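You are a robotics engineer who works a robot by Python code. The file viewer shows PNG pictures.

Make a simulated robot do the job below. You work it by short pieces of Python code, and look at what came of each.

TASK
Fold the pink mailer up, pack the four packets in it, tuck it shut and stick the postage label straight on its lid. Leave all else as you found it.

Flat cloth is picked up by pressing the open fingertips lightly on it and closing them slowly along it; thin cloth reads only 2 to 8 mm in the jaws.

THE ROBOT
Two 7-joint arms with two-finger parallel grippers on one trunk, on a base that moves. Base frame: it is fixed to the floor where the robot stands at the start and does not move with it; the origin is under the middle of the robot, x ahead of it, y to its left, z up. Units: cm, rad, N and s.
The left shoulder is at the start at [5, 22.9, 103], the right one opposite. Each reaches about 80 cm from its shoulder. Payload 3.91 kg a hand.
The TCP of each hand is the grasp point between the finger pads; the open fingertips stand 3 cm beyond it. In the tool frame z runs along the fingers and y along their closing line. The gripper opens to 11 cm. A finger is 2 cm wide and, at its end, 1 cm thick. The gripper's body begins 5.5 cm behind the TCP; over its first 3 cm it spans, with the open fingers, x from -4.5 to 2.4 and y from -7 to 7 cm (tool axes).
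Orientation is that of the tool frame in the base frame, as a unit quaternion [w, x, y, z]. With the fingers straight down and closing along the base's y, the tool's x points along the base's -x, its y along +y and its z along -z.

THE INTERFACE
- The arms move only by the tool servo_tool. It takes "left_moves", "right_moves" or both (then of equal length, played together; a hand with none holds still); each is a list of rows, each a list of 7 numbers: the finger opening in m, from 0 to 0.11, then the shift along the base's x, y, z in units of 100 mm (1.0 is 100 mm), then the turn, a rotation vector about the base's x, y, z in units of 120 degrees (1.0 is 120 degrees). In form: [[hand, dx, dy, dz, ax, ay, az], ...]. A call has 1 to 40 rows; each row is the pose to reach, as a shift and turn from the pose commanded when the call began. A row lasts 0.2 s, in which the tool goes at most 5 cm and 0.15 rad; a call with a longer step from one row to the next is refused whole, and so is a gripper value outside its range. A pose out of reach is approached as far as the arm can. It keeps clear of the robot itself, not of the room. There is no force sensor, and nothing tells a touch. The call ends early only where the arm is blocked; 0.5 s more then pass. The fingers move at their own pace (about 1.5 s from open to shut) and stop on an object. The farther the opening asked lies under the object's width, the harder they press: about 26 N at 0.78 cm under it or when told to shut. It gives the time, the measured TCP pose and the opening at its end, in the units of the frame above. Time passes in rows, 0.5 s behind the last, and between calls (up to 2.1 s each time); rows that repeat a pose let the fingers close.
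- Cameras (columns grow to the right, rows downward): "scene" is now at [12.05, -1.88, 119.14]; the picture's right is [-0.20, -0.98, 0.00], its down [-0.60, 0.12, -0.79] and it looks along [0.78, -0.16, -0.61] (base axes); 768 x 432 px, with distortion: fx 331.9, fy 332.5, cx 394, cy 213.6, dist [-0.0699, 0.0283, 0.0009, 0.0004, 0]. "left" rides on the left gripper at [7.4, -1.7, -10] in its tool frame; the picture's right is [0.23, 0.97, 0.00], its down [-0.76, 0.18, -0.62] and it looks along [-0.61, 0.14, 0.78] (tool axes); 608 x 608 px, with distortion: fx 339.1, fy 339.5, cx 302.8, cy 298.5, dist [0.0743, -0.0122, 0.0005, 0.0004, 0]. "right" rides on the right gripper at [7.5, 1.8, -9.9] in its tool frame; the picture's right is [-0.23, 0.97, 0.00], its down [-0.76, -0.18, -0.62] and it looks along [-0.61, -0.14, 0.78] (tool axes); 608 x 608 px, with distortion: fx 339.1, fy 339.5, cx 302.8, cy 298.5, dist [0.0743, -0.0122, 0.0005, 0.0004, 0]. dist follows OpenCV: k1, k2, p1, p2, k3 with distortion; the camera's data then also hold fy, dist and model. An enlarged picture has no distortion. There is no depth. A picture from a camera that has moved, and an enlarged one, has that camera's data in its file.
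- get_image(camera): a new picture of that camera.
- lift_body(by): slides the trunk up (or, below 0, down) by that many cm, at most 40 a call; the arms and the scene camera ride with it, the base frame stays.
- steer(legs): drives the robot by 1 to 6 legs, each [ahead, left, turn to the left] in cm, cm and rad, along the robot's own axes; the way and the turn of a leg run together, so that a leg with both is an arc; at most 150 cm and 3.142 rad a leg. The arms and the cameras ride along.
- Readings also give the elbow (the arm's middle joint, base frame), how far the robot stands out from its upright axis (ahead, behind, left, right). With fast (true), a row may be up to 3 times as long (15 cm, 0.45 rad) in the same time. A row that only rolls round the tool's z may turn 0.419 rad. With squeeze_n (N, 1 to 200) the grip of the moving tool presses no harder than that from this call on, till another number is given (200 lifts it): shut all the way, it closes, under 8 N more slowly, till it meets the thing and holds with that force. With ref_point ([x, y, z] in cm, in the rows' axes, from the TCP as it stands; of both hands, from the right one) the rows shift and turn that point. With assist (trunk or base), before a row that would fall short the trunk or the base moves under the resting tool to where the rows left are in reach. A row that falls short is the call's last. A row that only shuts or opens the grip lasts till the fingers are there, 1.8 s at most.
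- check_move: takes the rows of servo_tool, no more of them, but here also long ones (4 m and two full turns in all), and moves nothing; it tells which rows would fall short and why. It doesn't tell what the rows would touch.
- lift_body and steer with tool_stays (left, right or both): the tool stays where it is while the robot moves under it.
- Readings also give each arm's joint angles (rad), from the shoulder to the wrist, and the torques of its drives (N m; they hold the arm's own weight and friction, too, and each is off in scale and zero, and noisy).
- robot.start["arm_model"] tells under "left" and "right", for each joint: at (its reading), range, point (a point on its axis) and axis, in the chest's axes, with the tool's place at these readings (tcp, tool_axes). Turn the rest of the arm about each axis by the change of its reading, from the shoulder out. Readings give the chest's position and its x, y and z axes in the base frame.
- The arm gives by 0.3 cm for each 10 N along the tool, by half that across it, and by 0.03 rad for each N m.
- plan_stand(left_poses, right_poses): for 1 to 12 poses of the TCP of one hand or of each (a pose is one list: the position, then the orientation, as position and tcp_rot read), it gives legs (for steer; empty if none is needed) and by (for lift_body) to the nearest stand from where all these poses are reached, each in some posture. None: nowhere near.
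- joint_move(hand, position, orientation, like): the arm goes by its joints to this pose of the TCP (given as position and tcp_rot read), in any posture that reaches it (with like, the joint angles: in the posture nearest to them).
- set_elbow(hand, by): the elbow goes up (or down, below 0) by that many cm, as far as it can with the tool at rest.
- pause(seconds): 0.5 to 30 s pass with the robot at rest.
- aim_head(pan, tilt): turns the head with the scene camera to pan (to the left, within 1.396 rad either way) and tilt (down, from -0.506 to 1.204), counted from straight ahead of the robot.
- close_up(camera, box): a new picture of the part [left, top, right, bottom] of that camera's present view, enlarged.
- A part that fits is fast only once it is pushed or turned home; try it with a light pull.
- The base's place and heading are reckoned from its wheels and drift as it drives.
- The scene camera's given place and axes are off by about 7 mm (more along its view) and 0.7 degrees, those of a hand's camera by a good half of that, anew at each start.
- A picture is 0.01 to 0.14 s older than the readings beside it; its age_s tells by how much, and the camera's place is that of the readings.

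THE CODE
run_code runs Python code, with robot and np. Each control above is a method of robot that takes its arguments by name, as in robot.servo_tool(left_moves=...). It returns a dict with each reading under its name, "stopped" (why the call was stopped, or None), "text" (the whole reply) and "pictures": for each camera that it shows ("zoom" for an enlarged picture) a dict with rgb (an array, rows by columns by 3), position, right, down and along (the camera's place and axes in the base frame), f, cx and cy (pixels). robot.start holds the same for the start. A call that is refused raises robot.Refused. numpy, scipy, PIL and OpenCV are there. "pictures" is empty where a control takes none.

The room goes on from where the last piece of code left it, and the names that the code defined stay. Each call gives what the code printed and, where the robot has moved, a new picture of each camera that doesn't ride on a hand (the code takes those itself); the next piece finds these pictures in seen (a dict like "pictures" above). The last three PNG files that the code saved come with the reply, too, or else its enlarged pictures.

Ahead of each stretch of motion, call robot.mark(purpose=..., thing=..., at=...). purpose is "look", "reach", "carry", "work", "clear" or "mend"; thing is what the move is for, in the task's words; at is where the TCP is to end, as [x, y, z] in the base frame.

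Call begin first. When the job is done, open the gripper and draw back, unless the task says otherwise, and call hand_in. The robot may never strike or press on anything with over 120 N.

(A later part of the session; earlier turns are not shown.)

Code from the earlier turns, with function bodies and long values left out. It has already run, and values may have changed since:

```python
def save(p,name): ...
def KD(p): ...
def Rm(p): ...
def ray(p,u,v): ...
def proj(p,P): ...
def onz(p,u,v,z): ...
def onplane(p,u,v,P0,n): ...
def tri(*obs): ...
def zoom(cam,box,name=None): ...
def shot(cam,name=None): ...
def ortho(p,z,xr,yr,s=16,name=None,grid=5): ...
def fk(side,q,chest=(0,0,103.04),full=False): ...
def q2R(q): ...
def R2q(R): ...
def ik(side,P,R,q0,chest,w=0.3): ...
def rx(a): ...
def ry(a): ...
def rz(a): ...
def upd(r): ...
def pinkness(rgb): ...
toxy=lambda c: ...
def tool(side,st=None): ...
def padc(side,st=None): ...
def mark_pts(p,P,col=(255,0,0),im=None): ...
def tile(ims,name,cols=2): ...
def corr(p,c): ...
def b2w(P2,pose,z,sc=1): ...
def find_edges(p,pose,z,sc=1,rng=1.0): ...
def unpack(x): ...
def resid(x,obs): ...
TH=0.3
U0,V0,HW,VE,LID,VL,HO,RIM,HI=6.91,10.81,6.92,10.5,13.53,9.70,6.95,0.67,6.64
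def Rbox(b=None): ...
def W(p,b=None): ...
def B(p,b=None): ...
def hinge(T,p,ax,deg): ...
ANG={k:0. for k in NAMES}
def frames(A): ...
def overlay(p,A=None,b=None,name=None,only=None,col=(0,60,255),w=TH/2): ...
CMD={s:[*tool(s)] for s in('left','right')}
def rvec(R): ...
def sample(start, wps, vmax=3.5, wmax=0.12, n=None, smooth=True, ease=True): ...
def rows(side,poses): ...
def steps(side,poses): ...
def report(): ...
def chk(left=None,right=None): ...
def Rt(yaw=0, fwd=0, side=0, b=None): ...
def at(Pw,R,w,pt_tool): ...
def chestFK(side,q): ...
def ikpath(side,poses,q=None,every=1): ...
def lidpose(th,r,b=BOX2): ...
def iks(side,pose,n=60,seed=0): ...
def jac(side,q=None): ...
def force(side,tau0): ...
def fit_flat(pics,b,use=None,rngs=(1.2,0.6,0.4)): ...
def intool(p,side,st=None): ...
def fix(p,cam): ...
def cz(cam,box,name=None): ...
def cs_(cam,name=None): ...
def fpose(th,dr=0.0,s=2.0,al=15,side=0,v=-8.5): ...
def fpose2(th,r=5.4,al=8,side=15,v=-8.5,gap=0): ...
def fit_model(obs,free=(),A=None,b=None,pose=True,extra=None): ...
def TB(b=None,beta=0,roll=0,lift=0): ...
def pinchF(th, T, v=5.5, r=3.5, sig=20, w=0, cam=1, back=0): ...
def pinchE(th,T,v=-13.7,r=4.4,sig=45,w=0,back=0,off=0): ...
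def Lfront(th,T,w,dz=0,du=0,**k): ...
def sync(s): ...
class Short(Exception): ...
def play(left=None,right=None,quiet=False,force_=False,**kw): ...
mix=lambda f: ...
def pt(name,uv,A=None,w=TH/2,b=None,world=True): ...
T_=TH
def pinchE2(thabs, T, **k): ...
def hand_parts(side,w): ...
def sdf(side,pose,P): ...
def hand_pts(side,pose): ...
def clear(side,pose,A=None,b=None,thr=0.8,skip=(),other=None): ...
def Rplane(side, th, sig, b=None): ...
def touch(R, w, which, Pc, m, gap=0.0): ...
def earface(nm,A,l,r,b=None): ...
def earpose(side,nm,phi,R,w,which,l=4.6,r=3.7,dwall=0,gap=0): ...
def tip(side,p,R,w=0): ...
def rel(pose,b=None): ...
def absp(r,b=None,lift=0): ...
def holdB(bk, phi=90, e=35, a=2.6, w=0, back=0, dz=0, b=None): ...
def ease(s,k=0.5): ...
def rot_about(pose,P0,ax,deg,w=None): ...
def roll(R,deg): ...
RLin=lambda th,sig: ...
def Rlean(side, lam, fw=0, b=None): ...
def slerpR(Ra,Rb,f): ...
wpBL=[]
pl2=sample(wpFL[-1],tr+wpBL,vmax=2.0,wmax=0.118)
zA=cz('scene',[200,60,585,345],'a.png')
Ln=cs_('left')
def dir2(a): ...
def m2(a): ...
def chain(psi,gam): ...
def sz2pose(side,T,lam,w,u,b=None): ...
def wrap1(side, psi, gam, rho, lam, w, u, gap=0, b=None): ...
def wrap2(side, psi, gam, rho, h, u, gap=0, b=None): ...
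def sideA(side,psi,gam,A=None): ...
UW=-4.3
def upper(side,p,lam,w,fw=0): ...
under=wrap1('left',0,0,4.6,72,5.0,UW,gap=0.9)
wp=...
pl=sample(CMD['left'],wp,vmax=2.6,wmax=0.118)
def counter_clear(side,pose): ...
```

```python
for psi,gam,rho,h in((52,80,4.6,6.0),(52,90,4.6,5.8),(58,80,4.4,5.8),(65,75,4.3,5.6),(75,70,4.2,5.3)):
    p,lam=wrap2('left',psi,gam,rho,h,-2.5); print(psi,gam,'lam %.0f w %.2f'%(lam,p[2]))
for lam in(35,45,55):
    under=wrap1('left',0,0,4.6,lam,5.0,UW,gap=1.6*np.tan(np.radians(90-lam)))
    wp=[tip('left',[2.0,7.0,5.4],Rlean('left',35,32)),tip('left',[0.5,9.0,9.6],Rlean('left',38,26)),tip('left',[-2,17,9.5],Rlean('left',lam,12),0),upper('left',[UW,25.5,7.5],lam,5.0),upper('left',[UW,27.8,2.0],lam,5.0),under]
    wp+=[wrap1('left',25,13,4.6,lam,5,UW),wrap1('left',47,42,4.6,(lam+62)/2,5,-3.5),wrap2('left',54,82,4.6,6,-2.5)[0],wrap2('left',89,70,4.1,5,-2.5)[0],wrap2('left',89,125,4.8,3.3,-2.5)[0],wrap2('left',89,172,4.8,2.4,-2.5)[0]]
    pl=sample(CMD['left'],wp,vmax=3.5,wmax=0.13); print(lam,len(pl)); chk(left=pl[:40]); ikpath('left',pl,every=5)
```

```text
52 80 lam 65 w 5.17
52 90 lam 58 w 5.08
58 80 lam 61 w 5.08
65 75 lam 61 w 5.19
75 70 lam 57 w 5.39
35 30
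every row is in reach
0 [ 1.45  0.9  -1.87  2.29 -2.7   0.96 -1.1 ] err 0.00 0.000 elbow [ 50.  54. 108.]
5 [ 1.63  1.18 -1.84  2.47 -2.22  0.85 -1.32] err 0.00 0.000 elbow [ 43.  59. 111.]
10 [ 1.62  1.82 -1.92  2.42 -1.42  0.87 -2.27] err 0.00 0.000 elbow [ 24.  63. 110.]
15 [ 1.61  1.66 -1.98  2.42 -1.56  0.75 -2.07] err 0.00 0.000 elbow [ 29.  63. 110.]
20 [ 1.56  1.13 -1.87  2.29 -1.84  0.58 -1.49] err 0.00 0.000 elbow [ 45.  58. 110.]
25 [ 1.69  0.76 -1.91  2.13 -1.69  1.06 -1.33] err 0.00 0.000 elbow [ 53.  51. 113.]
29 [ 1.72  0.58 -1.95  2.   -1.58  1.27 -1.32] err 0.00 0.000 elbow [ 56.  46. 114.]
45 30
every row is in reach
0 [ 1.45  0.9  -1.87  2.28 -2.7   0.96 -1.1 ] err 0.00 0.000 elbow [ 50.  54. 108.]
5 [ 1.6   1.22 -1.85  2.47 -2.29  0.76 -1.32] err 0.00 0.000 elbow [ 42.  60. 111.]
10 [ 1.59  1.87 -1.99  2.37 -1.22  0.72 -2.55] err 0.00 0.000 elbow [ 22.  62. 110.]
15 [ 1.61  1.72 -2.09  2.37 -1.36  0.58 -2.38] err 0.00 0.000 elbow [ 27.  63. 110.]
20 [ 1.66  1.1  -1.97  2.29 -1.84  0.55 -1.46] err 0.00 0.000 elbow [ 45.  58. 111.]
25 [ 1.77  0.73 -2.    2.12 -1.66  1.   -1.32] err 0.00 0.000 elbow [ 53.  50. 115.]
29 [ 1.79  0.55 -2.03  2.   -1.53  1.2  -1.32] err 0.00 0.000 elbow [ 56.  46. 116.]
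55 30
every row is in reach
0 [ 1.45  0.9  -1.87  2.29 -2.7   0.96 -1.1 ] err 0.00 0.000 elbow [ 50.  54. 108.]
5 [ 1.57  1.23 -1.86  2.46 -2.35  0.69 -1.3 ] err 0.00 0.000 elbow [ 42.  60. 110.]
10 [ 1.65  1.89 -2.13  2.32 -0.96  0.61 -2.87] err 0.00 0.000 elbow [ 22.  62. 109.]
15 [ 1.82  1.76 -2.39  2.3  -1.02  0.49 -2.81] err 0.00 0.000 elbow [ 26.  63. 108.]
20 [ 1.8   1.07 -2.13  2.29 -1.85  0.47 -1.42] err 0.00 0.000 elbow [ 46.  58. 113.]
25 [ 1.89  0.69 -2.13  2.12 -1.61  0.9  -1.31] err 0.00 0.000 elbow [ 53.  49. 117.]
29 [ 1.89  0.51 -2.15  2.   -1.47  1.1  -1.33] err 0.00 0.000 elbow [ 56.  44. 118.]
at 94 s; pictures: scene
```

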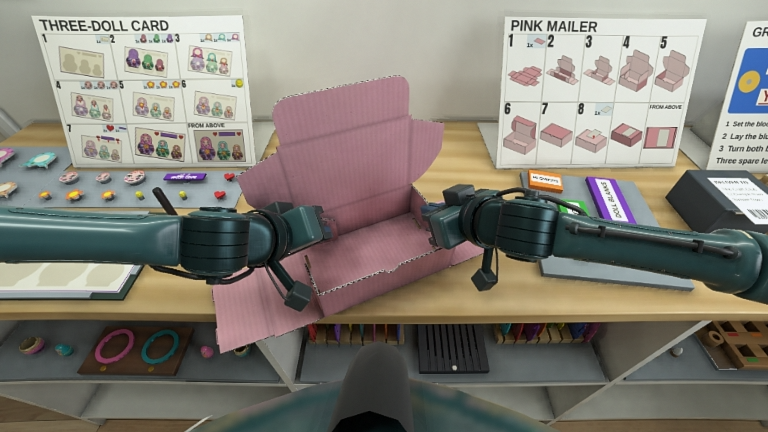

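```python
lam=48
under=wrap1('left',0,0,5.0,lam,5.0,UW,gap=1.75)
wp=[tip('left',[2.0,7.0,5.4],Rlean('left',35,32)),tip('left',[0.5,9.0,9.6],Rlean('left',38,26)),tip('left',[-2,17,9.0],Rlean('left',45,12),0),upper('left',[UW,25.0,6.0],lam,5.0),upper('left',[UW,27.4,1.0],lam,5.0),upper('left',[UW,26.0,-1.7],lam,5.0),under]
pl=sample(CMD['left'],wp,vmax=2.6,wmax=0.118); print(len(pl),steps('left',pl))
print([clear('left',p,other=CMD['right'],thr=0.5) for p in pl]); print([counter_clear('left',p) for p in pl])
robot.mark(purpose='reach',thing='pink mailer (left side wall)',at=under[0].tolist())
play(left=pl)
zA=cz('scene',[180,60,565,365],'a.png'); Ln=cs_('left','b.png'); overlay(Ln,name='c.png')
```

```text
18 (np.float64(3.421917261597003), np.float64(0.09790319144247475))
[[], [], [], [], [], [], [], [], [], [], [], [], ['table -1.35'], ['table -3.50'], ['table -5.40'], ['table -6.54'], ['iL/fin- 0.41', 'table -6.84'], ['iL/fin- -0.70', 'table -6.95']]
[None, None, None, None, None, None, None, None, None, None, None, None, 4.42, 4.69, 2.87, 2.47, 2.0, 1.43]
left P [52.88 34.05 77.74] err [-0.4  -0.06  0.08] rot err [-0.   -0.    0.01] w 4.91 
   q [1.602, 1.6, -2.424, 2.182, -0.969, 0.293, -2.964] tau [4.49, -2.09, 5.91, 4.06, 0.51, -0.34, -0.08]
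right P [71.79 -0.41 86.39] err [ 0.06 -0.02  0.58] rot err [-0.   -0.01 -0.  ] w 0.2 
   q [1.105, 0.791, -1.503, 2.065, 0.344, -0.874, 1.082] tau [5.24, -0.43, 1.3, 1.26, 0.67, 0.07, -0.11]
t 97.5 chest [22.63, 9.28, 110.75] stopped None
at 98 s; pictures: scene, a.png, b.png, c.png
```

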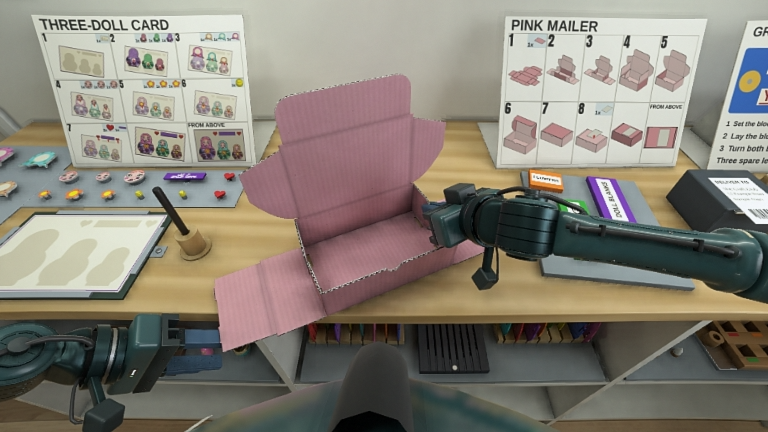

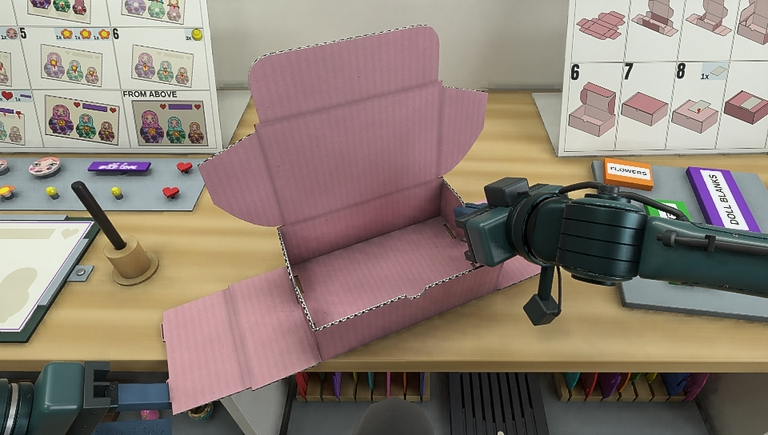

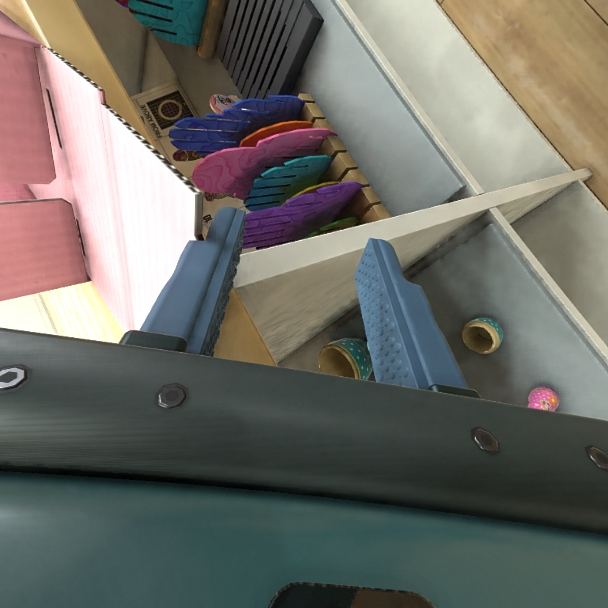

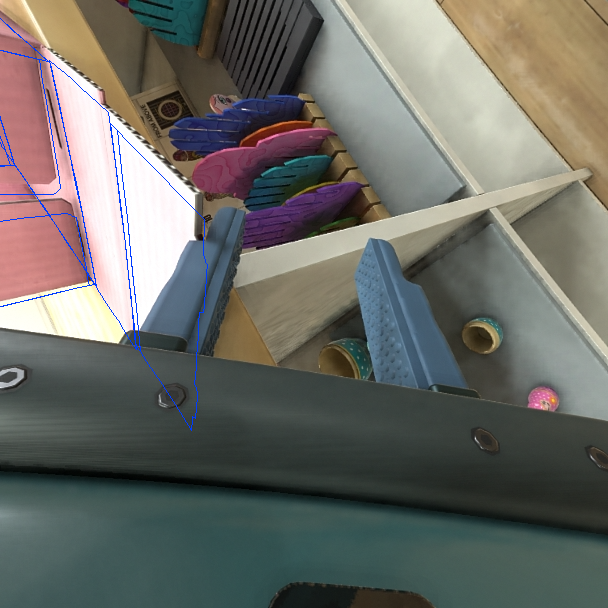

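```python
zB=cz('scene',[230,130,390,310],'a.png'); overlay(zB,name='b.png')
```

```text
at 98 s; pictures: a.png, b.png
```

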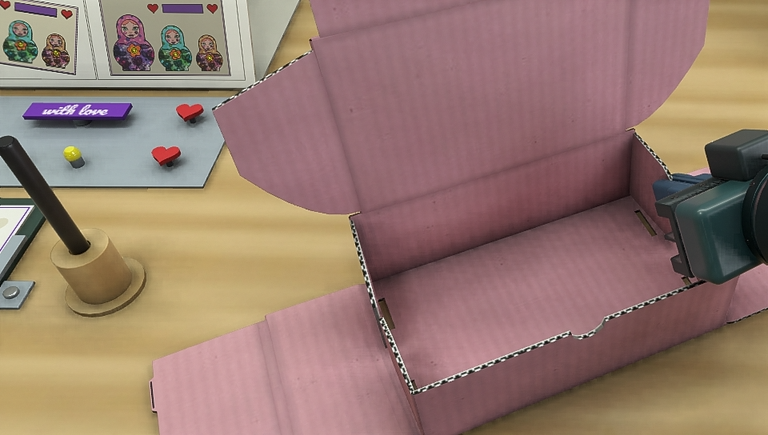

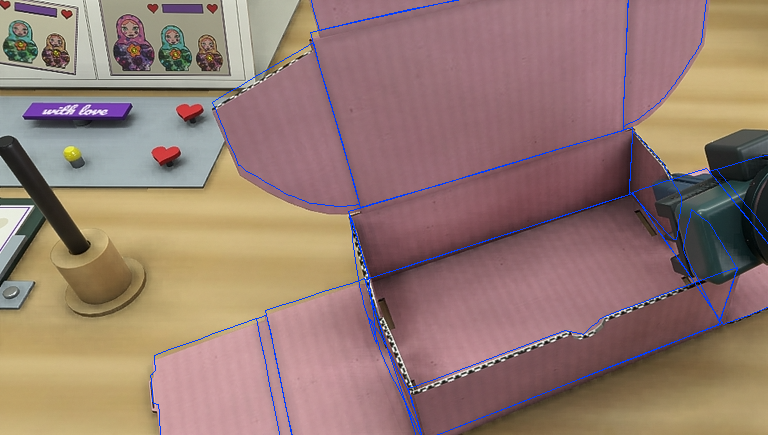

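```python
obs=[(zB,'base',(3.63,10.17),(387,314),T_),(zB,'base',(3.63,-10.17),(646,223),T_),(zB,'iL',(6.32,25.07),(154,361),T_),(zB,'oL',(7.05,17.76),(266,314),T_),(zB,'fL',(24.53,15.68),(214,109)),(zB,'lid',(27.36,9.7),(311,39)),(zB,'Bk',(13.83,10.5),(351,215)),(zB,'Bk',(13.83,-10.5),(635,129)),(zB,'F',(-13.83,10.5),(415,391)),(zB,'F',(-13.83,-1.2),(605,319)),(zB,'F',(-13.83,1.2),(571,333)),
(zA,'fR',(24.53,-15.68),(487,92)),(zA,'lid',(27.36,-9.7),(441,82)),(zA,'iL',(-6.32,25.07),(174,414),T_),(zA,'oL',(-7.05,17.76),(253,391),T_),(zA,'tuck',((33.67,-6),(33.67,6)),(340,40))]
A1,bb=fit_model(obs,['Bk','F','lid','fL','lift','oL'])
print('flap u',B(pt('fL',[(15.5,12.65),(19.9,15.68),(20,10.5)],A1,TH,bb),bb))
obsL=[(Ln,'iL',(-6.32,25.07),(198,192)),(Ln,'oL',(-7.05,17.76),(102,90)),(Ln,'oL',(-7.05,10.81),(43,46)),(Ln,'oL',(7.05,10.81),(90,279),T_),(Ln,'base',(-3.63,10.17),(54,118),T_)]
A2,b2_=fit_model(obsL,['oL','lift'],A1,bb)
```

```text
box [67.521, 9.934, 0.402] {'Bk': 88.7, 'F': 85.9, 'lid': 0.8, 'fL': -0.1, 'lift': -0.1, 'oL': 0.4} max res 0.12 rms 0.04
flap u [[ 6.93 12.65  8.69]
 [ 6.97 15.68 13.09]
 [ 6.96 10.5  13.19]]
box [67.695, 9.352, 0.397] {'oL': -0.6, 'lift': -0.0} max res 0.05 rms 0.02
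at 98 s; pictures: none, as the robot has not moved
```

```python
BOX=bb.copy(); ANG.update(Bk=88.7,F=86,lid=0.8,eFL=85,eBL=85)
wp=[wrap1('left',10,2,4.9,48,5.0,UW,gap=1.2),wrap1('left',24,12,4.8,48,5.0,UW,gap=0.3),wrap1('left',38,27,4.7,50,5.0,UW),wrap1('left',47,43,4.6,54,5.0,-3.8),wrap1('left',53,62,4.6,58,5.0,-3.0),wrap1('left',58,78,4.4,61,5.0,-2.5)]
pl=sample(CMD['left'],wp,vmax=1.7,wmax=0.1); print(len(pl),[counter_clear('left',p) for p in pl])
robot.mark(purpose='work',thing='pink mailer (raise the left side wall)',at=wp[-1][0].tolist())
play(left=pl)
A=sideA('left',58,78)
zA=cz('scene',[180,60,565,365]); overlay(zA,A,name='a.png'); Ln=cs_('left','b.png'); overlay(Ln,A,name='c.png',only=['oL','rL','iL','base'])
```

```text
15 [1.64, 1.82, 2.2, 3.56, 3.39, None, None, None, None, None, None, None, None, None, None]
left P [59.23 23.14 88.84] err [ 0.08 -0.11  0.03] rot err [-0. -0.  0.] w 5.01 
   q [1.491, 1.372, -2.033, 2.307, -1.314, 0.161, -2.274] tau [5.58, 0.28, 6.31, 1.52, 0.12, -0.67, -0.06]
right P [71.76 -0.24 86.47] err [0.03 0.15 0.66] rot err [-0.   -0.01  0.  ] w 0.2 
   q [1.093, 0.787, -1.506, 2.058, 0.328, -0.864, 1.086] tau [5.31, 1.31, 0.94, 0.66, 0.83, -0.11, -0.09]
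t 100.9 chest [22.61, 9.22, 111.36] stopped None
at 101 s; pictures: scene, a.png, b.png, c.png
```

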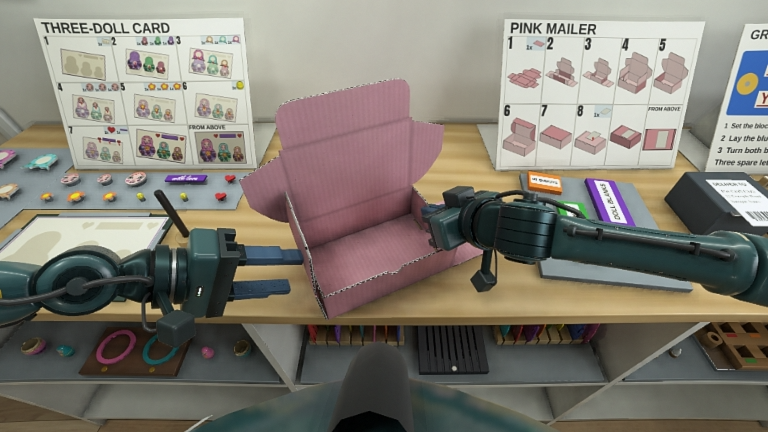

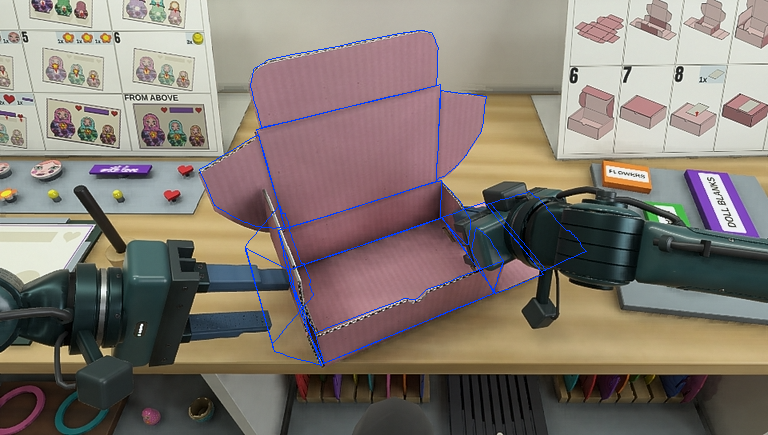

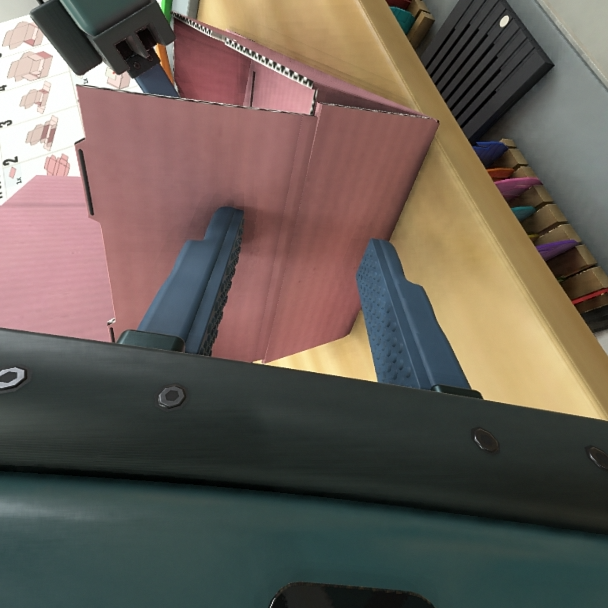

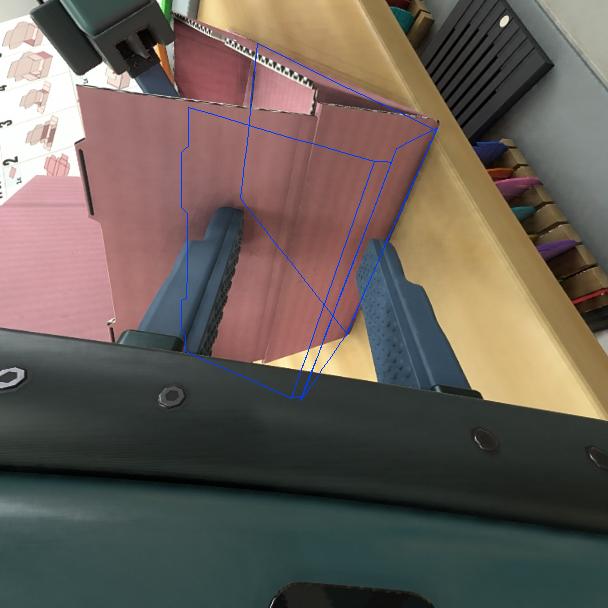

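```python
obsL=[(Ln,'iL',(-6.32,25.07),(77,85),0),(Ln,'oL',(-7.05,17.76),(317,104),0),(Ln,'oL',(-7.05,10.81),(437,122),0.1),(Ln,'oL',(7.05,10.81),(351,335),0.1),(Ln,'oL',(7.05,17.76),(264,362),0),(Ln,'iL',(2.3,25.07),(113,319),0),(Ln,'F',(-13.83,10.5),(314,87)),(Ln,'F',(-13.83,1.2),(224,40))]
A2,b2_=fit_model(obsL,['oL','rL','iL','F','lift'],sideA('left',80,2))
overlay(Ln,A2,b2_,'a.png'); print(B(padc('left'),b2_))
```

```text
box [67.457, 10.028, 0.426] {'oL': 88.2, 'rL': 6.1, 'iL': 1.6, 'F': 85.2, 'lift': 0.1} max res 0.12 rms 0.05
[[-3.16 11.53  9.58]
 [-1.16 11.48  9.59]
 [-3.09 13.95  5.19]
 [-1.09 13.9   5.2 ]]
at 101 s; pictures: a.png
```

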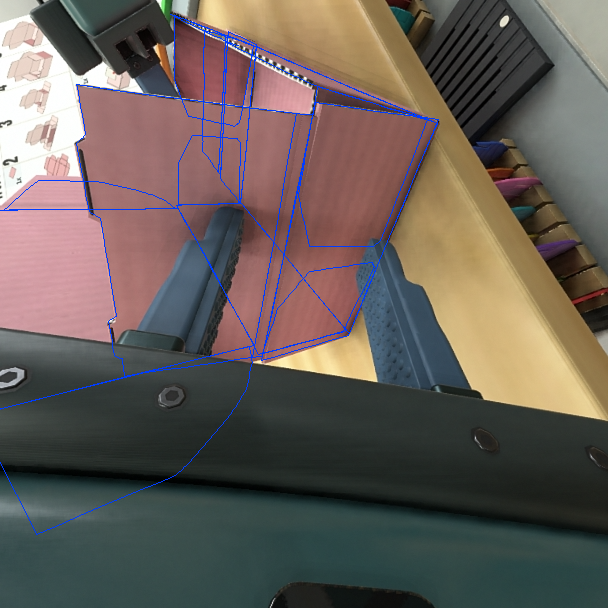

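```python
BOX=np.array([67.47,10.0,0.424]); ANG['F']=85.3
UU=0.8
wp=[wrap1('left',84,0,3.4,61,5.0,-1.4),wrap1('left',83,0,5.0,62,5.0,0.4),wrap1('left',89,8,5.2,62,5.0,UU),wrap1('left',89,25,5.1,61,5.0,UU),wrap1('left',89,45,4.8,58,5.0,UU)]
for gam,rho,h in((64,4.4,5.4),(80,4.5,5.0),(95,4.6,4.6)):
    p,lam=wrap2('left',88.5,gam,rho,h,UU); wp.append((p[0],p[1],p[2])); print(gam,lam,p[2])
ws=[p[2] for p in wp]
def fixw(p,w): # same lower pad place with another opening
    return (p[0]+p[1]@[0,(p[2]-w)/2,0],p[1],w)
wp=wp[:5]+[fixw(p,5.6) for p in wp[5:]]
pl=sample(CMD['left'],wp,vmax=1.2,wmax=0.09); print(len(pl))
for p,(a,g) in zip(wp,((84,0),(83,0),(89,8),(89,25),(89,45),(88.5,64),(88.5,80),(88.5,95))): print(clear('left',p,sideA('left',a,g),other=CMD['right'],skip=('eFL','eBL')))
play(left=pl)
A=sideA('left',88.5,95)
zA=cz('scene',[220,130,480,345],'a.png'); Ln=cs_('left','b.png'); overlay(Ln,A,name='c.png',only=['oL','rL','iL','base'])
```

```text
64 46.53950933699964 5.617131315694298
80 37.606712141420886 5.624422807891338
95 29.715124454261154 5.473154098891009
16
['iL/tip- 0.09']
['iL/tip- 0.00']
['iL/tip- 0.09']
['oL/tip+ 0.69', 'rL/tip+ 0.60', 'iL/tip- 0.02']
['oL/tip+ -0.35', 'rL/tip+ -0.06', 'iL/tip- 0.04']
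['oL/tip+ 0.00', 'iL/tip- 0.08']
['oL/tip+ 0.10', 'iL/tip- 0.05']
['oL/tip+ 0.08', 'iL/tip- 0.09']
left P [63.82 19.61 88.84] err [-0.21  0.04  0.1 ] rot err [-0.   -0.01  0.01] w 5.64 
   q [1.838, 0.915, -2.079, 2.166, -1.688, 0.719, -1.407] tau [9.07, -2.2, 5.55, -1.28, 0.01, -0.39, -0.1]
right P [71.76 -0.26 86.47] err [0.03 0.13 0.66] rot err [-0.   -0.01  0.  ] w 0.2 
   q [1.103, 0.789, -1.504, 2.065, 0.342, -0.873, 1.082] tau [5.59, 1.14, 1.19, 1.08, 0.63, -0.23, -0.06]
t 104.4 chest [22.69, 9.17, 110.77] stopped None
at 104 s; pictures: scene, a.png, b.png, c.png
```

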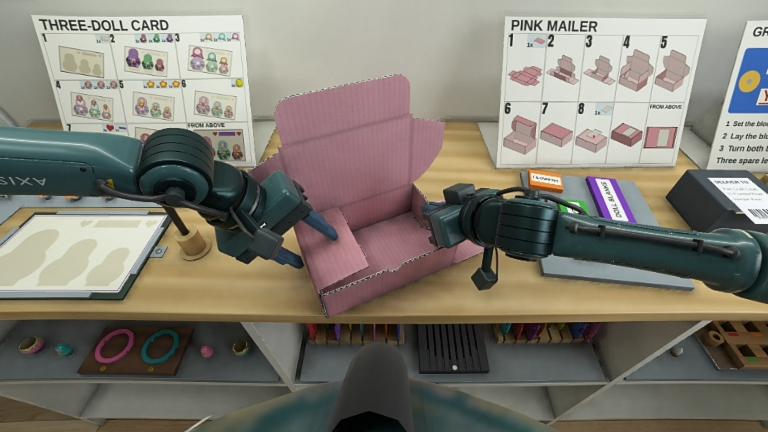

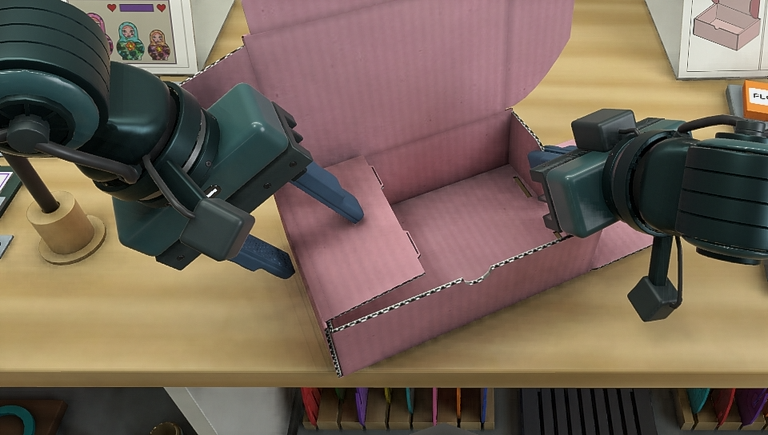

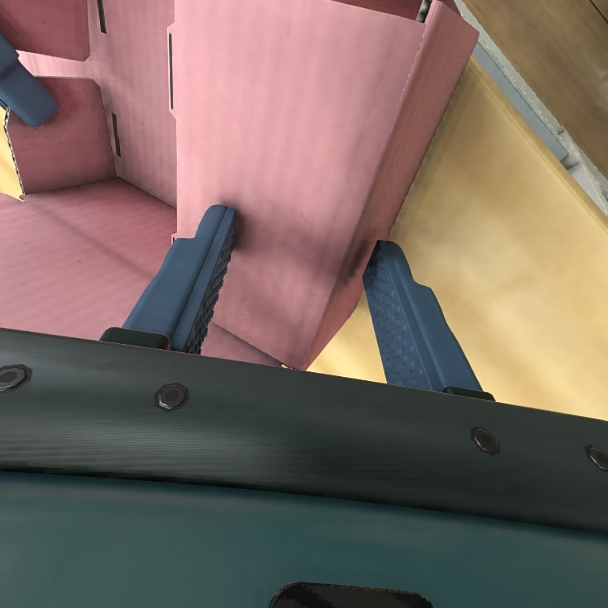

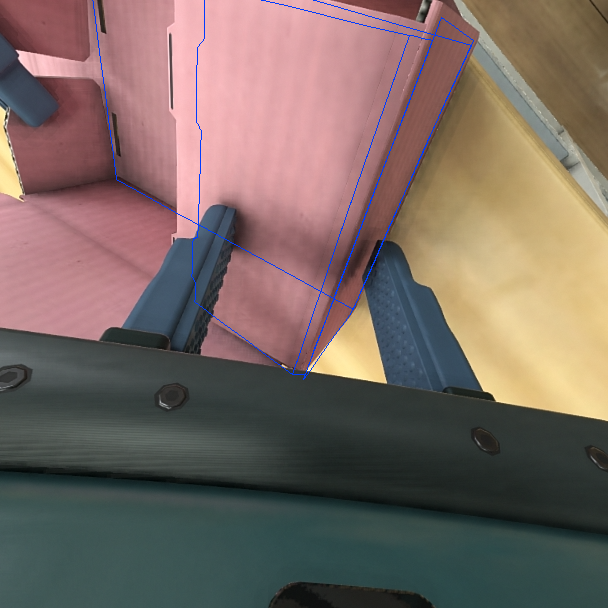

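```python
obsL=[(Ln,'oL',(-7.05,17.76),(435,1),0),(Ln,'oL',(-7.05,10.81),(479,33),0.1),(Ln,'iL',((-2.3,25.07),(2.3,25.07)),(176,170),0),(Ln,'iL',(2.3,25.07),(177,235),0),(Ln,'iL',(-2.3,25.07),(176,118),0),(Ln,'base',(3.63,-10.17),(117,134),T_),(Ln,'rL',(-6.6,17.9),(425,23),0),(Ln,'oL',((-7,10.81),(7,10.81)),(420,170),0.1),(Ln,'oL',((-7,17.76),(7,17.76)),(340,290),0),
(zA,'iL',(-6.32,25.07),(425,271),0),(zA,'iL',(6.32,25.07),(363,156),0),(zA,'oL',(-7.05,10.81),(341,375)),(zA,'base',(3.63,-10.17),(522,187),T_),(zA,'F',(-13.83,-1.2),(497,265))]
A2,b2_=fit_model(obsL,['oL','rL','iL','F'],dict(ANG,oL=89,rL=80,iL=5))
overlay(Ln,A2,b2_,'a.png',only=['oL','rL','iL','base'],w=0); print(B(padc('left'),b2_))
```

```text
box [67.254, 9.865, 0.422] {'oL': 90.7, 'rL': 72.0, 'iL': 12.6, 'F': 86.9} max res 0.35 rms 0.10
[[-0.1   6.35  7.64]
 [ 1.9   6.36  7.65]
 [-0.14 11.23  4.83]
 [ 1.86 11.25  4.84]]
at 104 s; pictures: a.png
```

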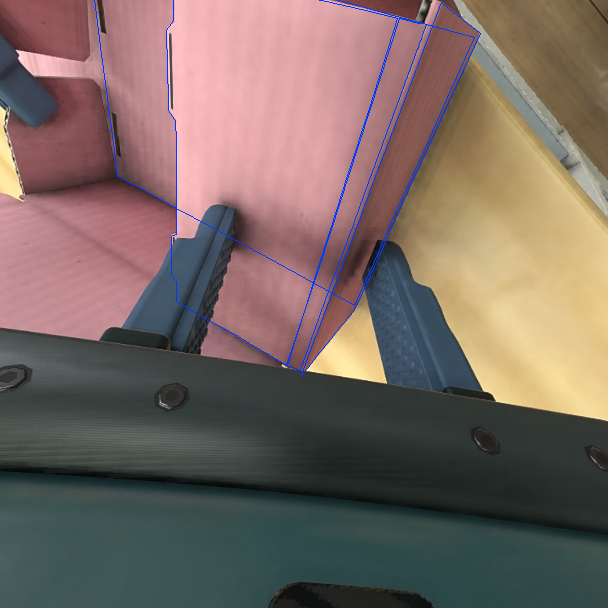

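```python
BOX=np.array([67.3,9.9,0.422]); ANG['F']=86.5
def rimof(gam): return min(0.85*gam,92)
def chain(psi,gam):
    A=np.array([0,0.15]); Bp=A+HO*dir2(psi); Cp=Bp+RIM*dir2(psi+rimof(gam)); return A,Bp,Cp
def sideA(side,psi,gam,A=None):
    n='L' if side=='left' else 'R'; A=dict(A or ANG); A['o'+n]=psi; A['r'+n]=rimof(gam); A['i'+n]=gam-rimof(gam); return A
def rolldown(side,u0,u1):
    out=[]; tab=((97,4.6,4.3),(108,4.6,3.8),(119,4.6,3.3),(130,4.6,2.9),(140,4.6,2.7),(149,4.6,2.6),(157,4.6,2.5),(164,4.6,2.45),(171,4.6,2.45))
    for i,(gam,rho,h) in enumerate(tab):
        p,lam=wrap2(side,90,gam,rho,h,u0+(u1-u0)*i/(len(tab)-1),gap=0.08); out.append(p); print(gam,'lam %.0f w %.2f'%(lam,p[2]),B(p[0]),clear(side,p,sideA(side,90,gam),other=CMD['right' if side=='left' else 'left'],thr=0.5,skip=('eFL','eBL','eFR','eBR')))
    return out
wp=rolldown('left',0.7,-0.3)
fin=sz2pose('left',np.array([0.335,2.45]),0,0,-0.3)
print(steps('left',wp+[fin]))
```

```text
97 lam 25 w 5.59 [0.7  9.79 8.35] ['oL/tip+ 0.10', 'iL/tip- 0.00']
108 lam 22 w 5.33 [0.57 9.67 7.72] ['oL/tip+ 0.15', 'iL/tip- 0.00']
119 lam 20 w 5.00 [0.45 9.7  7.12] ['oL/tip+ 0.17', 'iL/tip- 0.02']
130 lam 17 w 4.52 [0.32 9.78 6.59] ['oL/tip+ 0.10', 'iL/tip- 0.05']
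140 lam 14 w 3.95 [0.2  9.86 6.24] ['oL/tip+ 0.15', 'iL/tip- 0.06']
149 lam 10 w 3.36 [0.07 9.93 6.01] ['oL/tip+ 0.15', 'iL/tip- 0.07']
157 lam 8 w 2.81 [-0.05 10.05  5.81] ['oL/tip+ 0.10', 'iL/tip- 0.07']
164 lam 5 w 2.29 [-0.18 10.15  5.68] ['oL/tip+ 0.09', 'rL/fin+ 0.45', 'iL/tip- 0.06']
171 lam 1 w 1.76 [-0.3  10.21  5.61] ['oL/tip+ 0.09', 'rL/fin+ 0.15', 'iL/tip- 0.05']
(np.float64(0.6542058998494452), np.float64(0.07920005308258316))
at 104 s; pictures: none, as the robot has not moved
```

```python
wp[0]=fixw(wp[0],5.6); wp[1]=fixw(wp[1],5.27); wp[2]=fixw(wp[2],4.93)
robot.mark(purpose='work',thing='pink mailer (roll the left inner wall in and lock its tabs)',at=fin[0].tolist())
play(left=wp+[(fin[0],fin[1],1.2),fin,fin])
A=sideA('left',90,180)
zA=cz('scene',[220,130,480,345],'a.png'); Ln=cs_('left','b.png'); overlay(Ln,A,name='c.png',only=['oL','rL','iL','base'])
```

```text
left P [62.96 18.94 85.87] err [ 0.22 -0.39  0.42] rot err [-0.02 -0.02  0.  ] w 2.09 
   q [1.854, 0.559, -2.101, 1.981, -1.504, 1.112, -1.333] tau [6.95, -0.37, 0.37, 0.71, 0.77, 2.05, -0.05]
right P [71.74 -0.29 86.41] err [0.01 0.1  0.6 ] rot err [ 0.   -0.01  0.01] w 0.2 
   q [1.103, 0.789, -1.504, 2.065, 0.342, -0.867, 1.08] tau [5.84, 1.97, 1.39, 0.4, 0.56, -0.62, -0.01]
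t 107.2 chest [22.67, 9.14, 110.77] stopped None
at 107 s; pictures: scene, a.png, b.png, c.png
```

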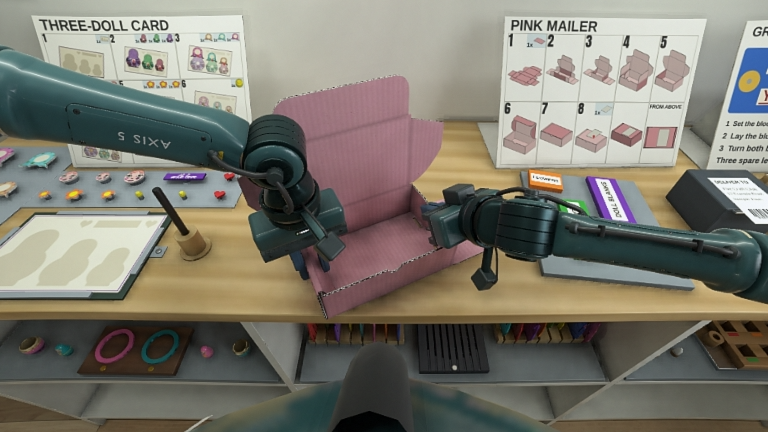

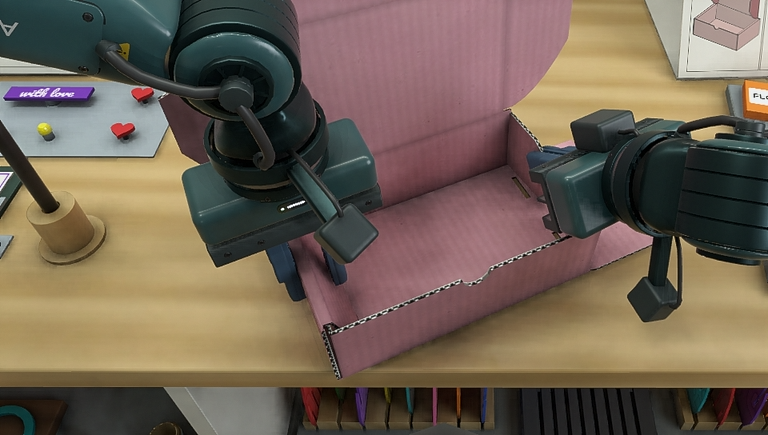

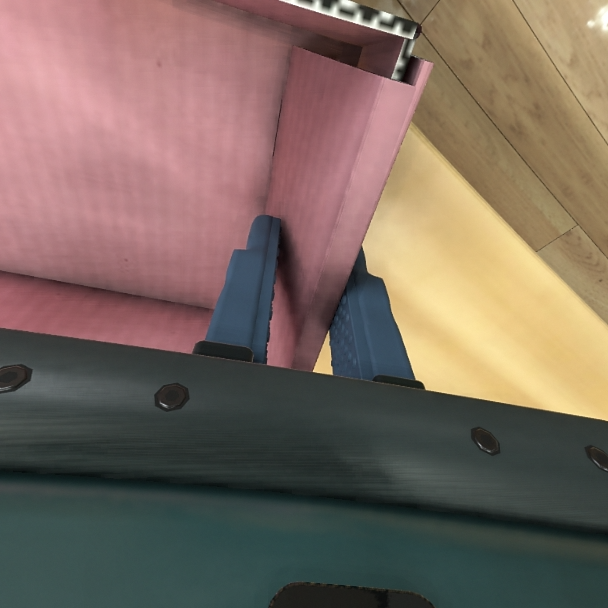

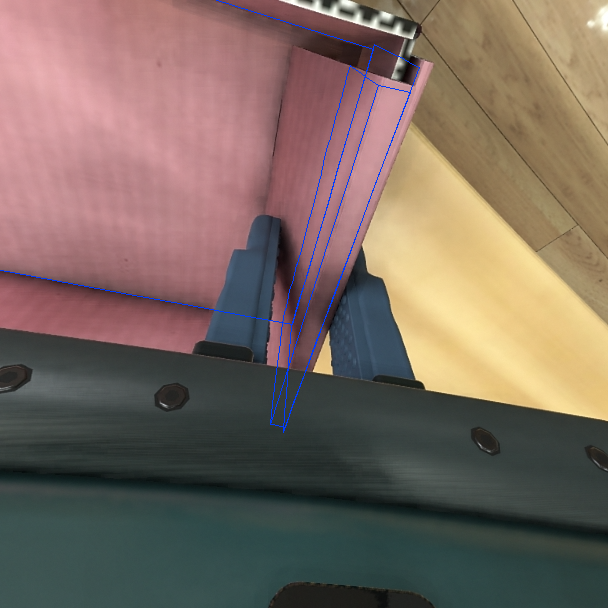

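```python
zL=cz('left',[250,0,450,200],'a.png'); zR=cz('right',[400,0,608,300],'c.png')
obsL=[(Ln,'oL',(-7.05,17.76),(432,63),0),(Ln,'iL',(-6.32,25.07),(293,46),0),(Ln,'iL',((-2.3,25.07),(2.3,25.07)),(270,185),0),(Ln,'iL',(-6.6,18.43),(381,77),0),(Ln,'rL',(-6.6,17.8),(414,86),0),(Ln,'base',((6.76,0),(6.76,8)),(100,290),T_),(Ln,'base',((-6.76,0),(-6.76,8)),(290,24),T_),(Ln,'F',(-13.83,10.5),(414,30)),
(zA,'oL',(-7.05,10.81),(338,378)),(zA,'base',(3.63,-10.17),(522,187),T_),(zA,'F',(-13.83,-1.2),(497,265))]
A2,b2_=fit_model(obsL,['oL','rL','iL','F'],dict(ANG,oL=89,rL=100,iL=62))
overlay(zL,A2,b2_,'b.png',only=['oL','rL','iL','base','eFL','F'],w=0); print(B(padc('left'),b2_)); print(B(pt('iL',[(0,18.43),(0,25.07),(3.6,25.36)],A2,b=b2_),b2_)); print(force('left',np.array([10.5,-0.5,6.3,-0.5,0,0,0])))
```

```text
box [67.301, 9.818, 0.428] {'oL': 88.4, 'rL': 120.4, 'iL': 42.5, 'F': 85.8} max res 0.31 rms 0.08
[[-1.14  8.98  2.89]
 [ 0.86  8.97  2.91]
 [-1.13 11.07  2.83]
 [ 0.87 11.06  2.85]]
[[ 0.   10.42  6.77]
 [ 0.    8.28  0.49]
 [ 3.6   8.19  0.21]]
[ 4.48 -7.95  8.76]
at 107 s; pictures: a.png, c.png, b.png
```

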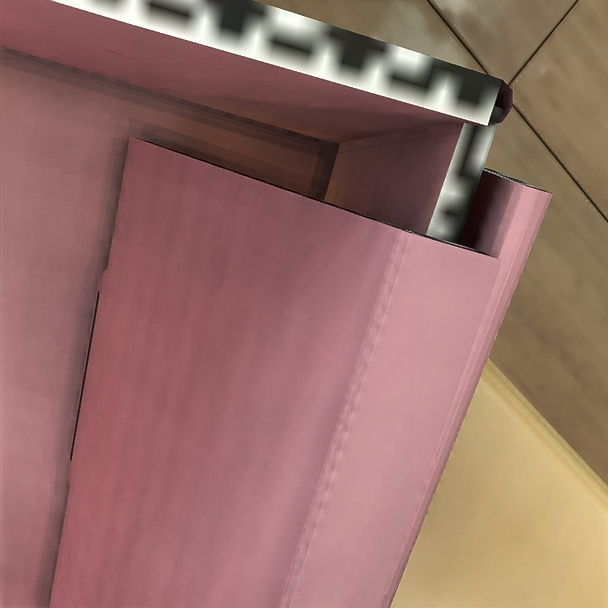

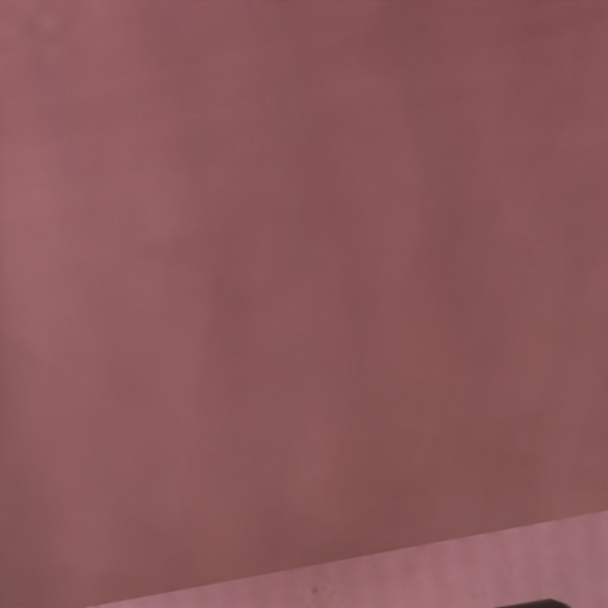

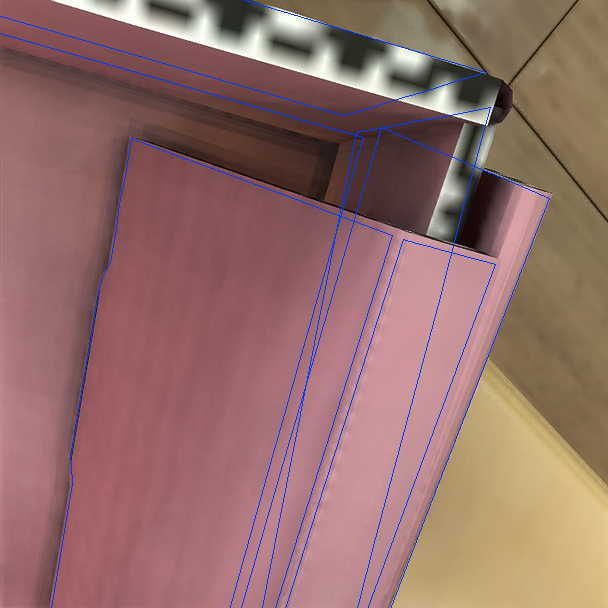

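```python
BOX=np.array([67.3,9.84,0.426])
def seat(side,lam,w,wc=None,d=4.75,u=-0.2,dz=0,b=None):
    l=np.radians(lam); Pl=np.array([-0.18,7.0+dz])+d*np.array([np.sin(l),-np.cos(l)]); p=sz2pose(side,Pl+w/2*np.array([np.cos(l),np.sin(l)]),lam,w,u,b)
    return (p[0],p[1],w if wc is None else wc)
sq=[seat('left',-3,2.9),seat('left',-7,3.3),seat('left',-7,3.3),seat('left',-6.3,2.95,2.75),seat('left',-5.5,2.6,2.35),seat('left',-4.5,2.25,1.95),seat('left',-3.5,1.9,1.55),seat('left',-2.3,1.55,1.15),seat('left',-1.2,1.25,0.75),seat('left',0,1.0,0)]
print([clear('left',p,sideA('left',90,165),other=CMD['right'],thr=0.4,skip=('eFL','eBL','oL','iL','rL')) for p in sq[1::4]])
robot.mark(purpose='mend',thing='pink mailer (swing the left inner wall home)',at=sq[-1][0].tolist())
play(left=sq+[sq[-1]])
zA=cz('scene',[220,130,480,345],'a.png'); Ln=cs_('left','b.png'); zL=cz('left',[280,0,480,200],'c.png')
```

```text
[[], [], []]
left P [62.77 19.32 85.39] err [-0.01  0.01  0.14] rot err [ 0. -0. -0.] w 0.89 
   q [1.836, 0.543, -2.119, 1.965, -1.504, 1.115, -1.335] tau [12.43, -1.04, 7.03, -2.29, -0.4, -0.24, 0.06]
right P [71.83 -0.32 86.42] err [0.1  0.07 0.61] rot err [ 0.   -0.01 -0.  ] w 0.2 
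   q [1.093, 0.789, -1.504, 2.059, 0.326, -0.864, 1.087] tau [5.27, 1.15, 1.17, 1.0, 0.71, -0.22, -0.13]
t 110.4 chest [22.57, 9.15, 111.16] stopped None
at 110 s; pictures: scene, a.png, b.png, c.png
```

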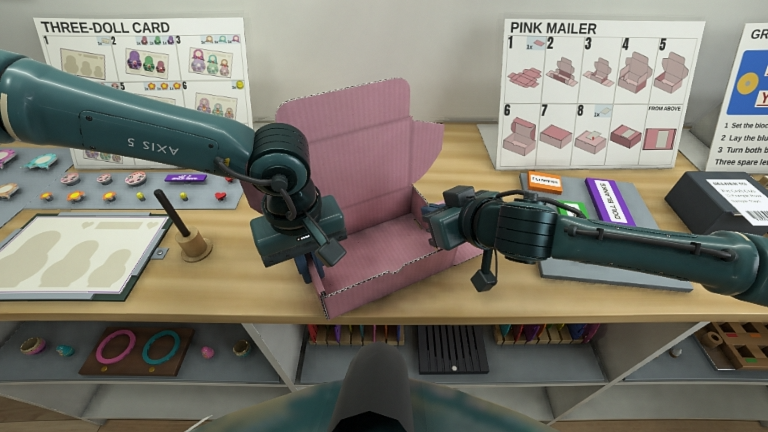

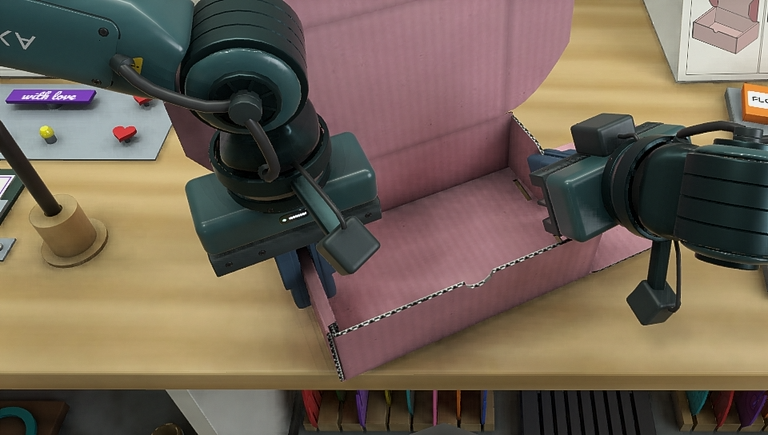

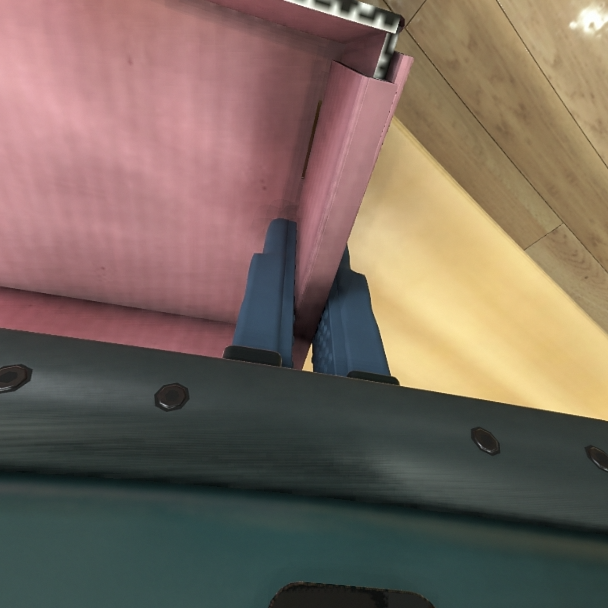

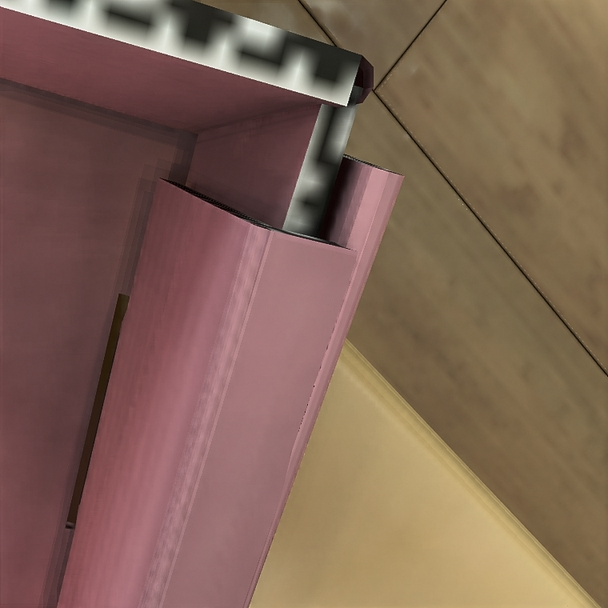

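```python
robot.mark(purpose='work',thing='pink mailer (press the left tabs home)',at=(CMD['left'][0]-[0,0,0.6]).tolist())
P,R,_=CMD['left']
play(left=[(P-[0,0,0.15],R,0),(P-[0,0,0.35],R,0),(P-[0,0,0.6],R,0)],squeeze_n=5)
zL=cz('left',[280,0,480,200],'a.png')
play(left=[(P-[0,0,0.6],R,2.4)],squeeze_n=200)
zL2=cz('left',[280,0,480,200],'b.png'); Ln=cs_('left','c.png')
```

```text
left P [62.97 19.23 84.94] err [ 0.19 -0.08  0.29] rot err [ 0.01 -0.   -0.  ] w 0.97 
   q [1.829, 0.538, -2.122, 1.958, -1.517, 1.114, -1.33] tau [10.23, -1.37, 5.85, -2.12, -0.39, -0.97, 0.01]
right P [71.82 -0.32 86.42] err [0.09 0.07 0.61] rot err [ 0.   -0.01  0.  ] w 0.2 
   q [1.093, 0.789, -1.504, 2.058, 0.326, -0.864, 1.087] tau [5.54, 1.08, 1.1, 0.96, 0.69, -0.18, -0.09]
t 111.6 chest [22.54, 9.17, 111.16] stopped None
left P [62.97 19.19 84.5 ] err [ 0.19 -0.12 -0.15] rot err [ 0.   -0.01 -0.  ] w 2.47 
   q [1.822, 0.539, -2.124, 1.958, -1.522, 1.101, -1.33] tau [11.9, -0.26, 6.35, -1.11, -0.09, 0.0, 0.0]
right P [71.83 -0.33 86.42] err [0.1  0.06 0.61] rot err [ 0.   -0.01  0.  ] w 0.2 
   q [1.093, 0.789, -1.504, 2.059, 0.326, -0.864, 1.087] tau [5.67, 1.54, 1.16, 0.81, 0.81, -0.26, -0.11]
t 112.4 chest [22.59, 9.14, 111.15] stopped None
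at 112 s; pictures: scene, a.png, b.png, c.png
```

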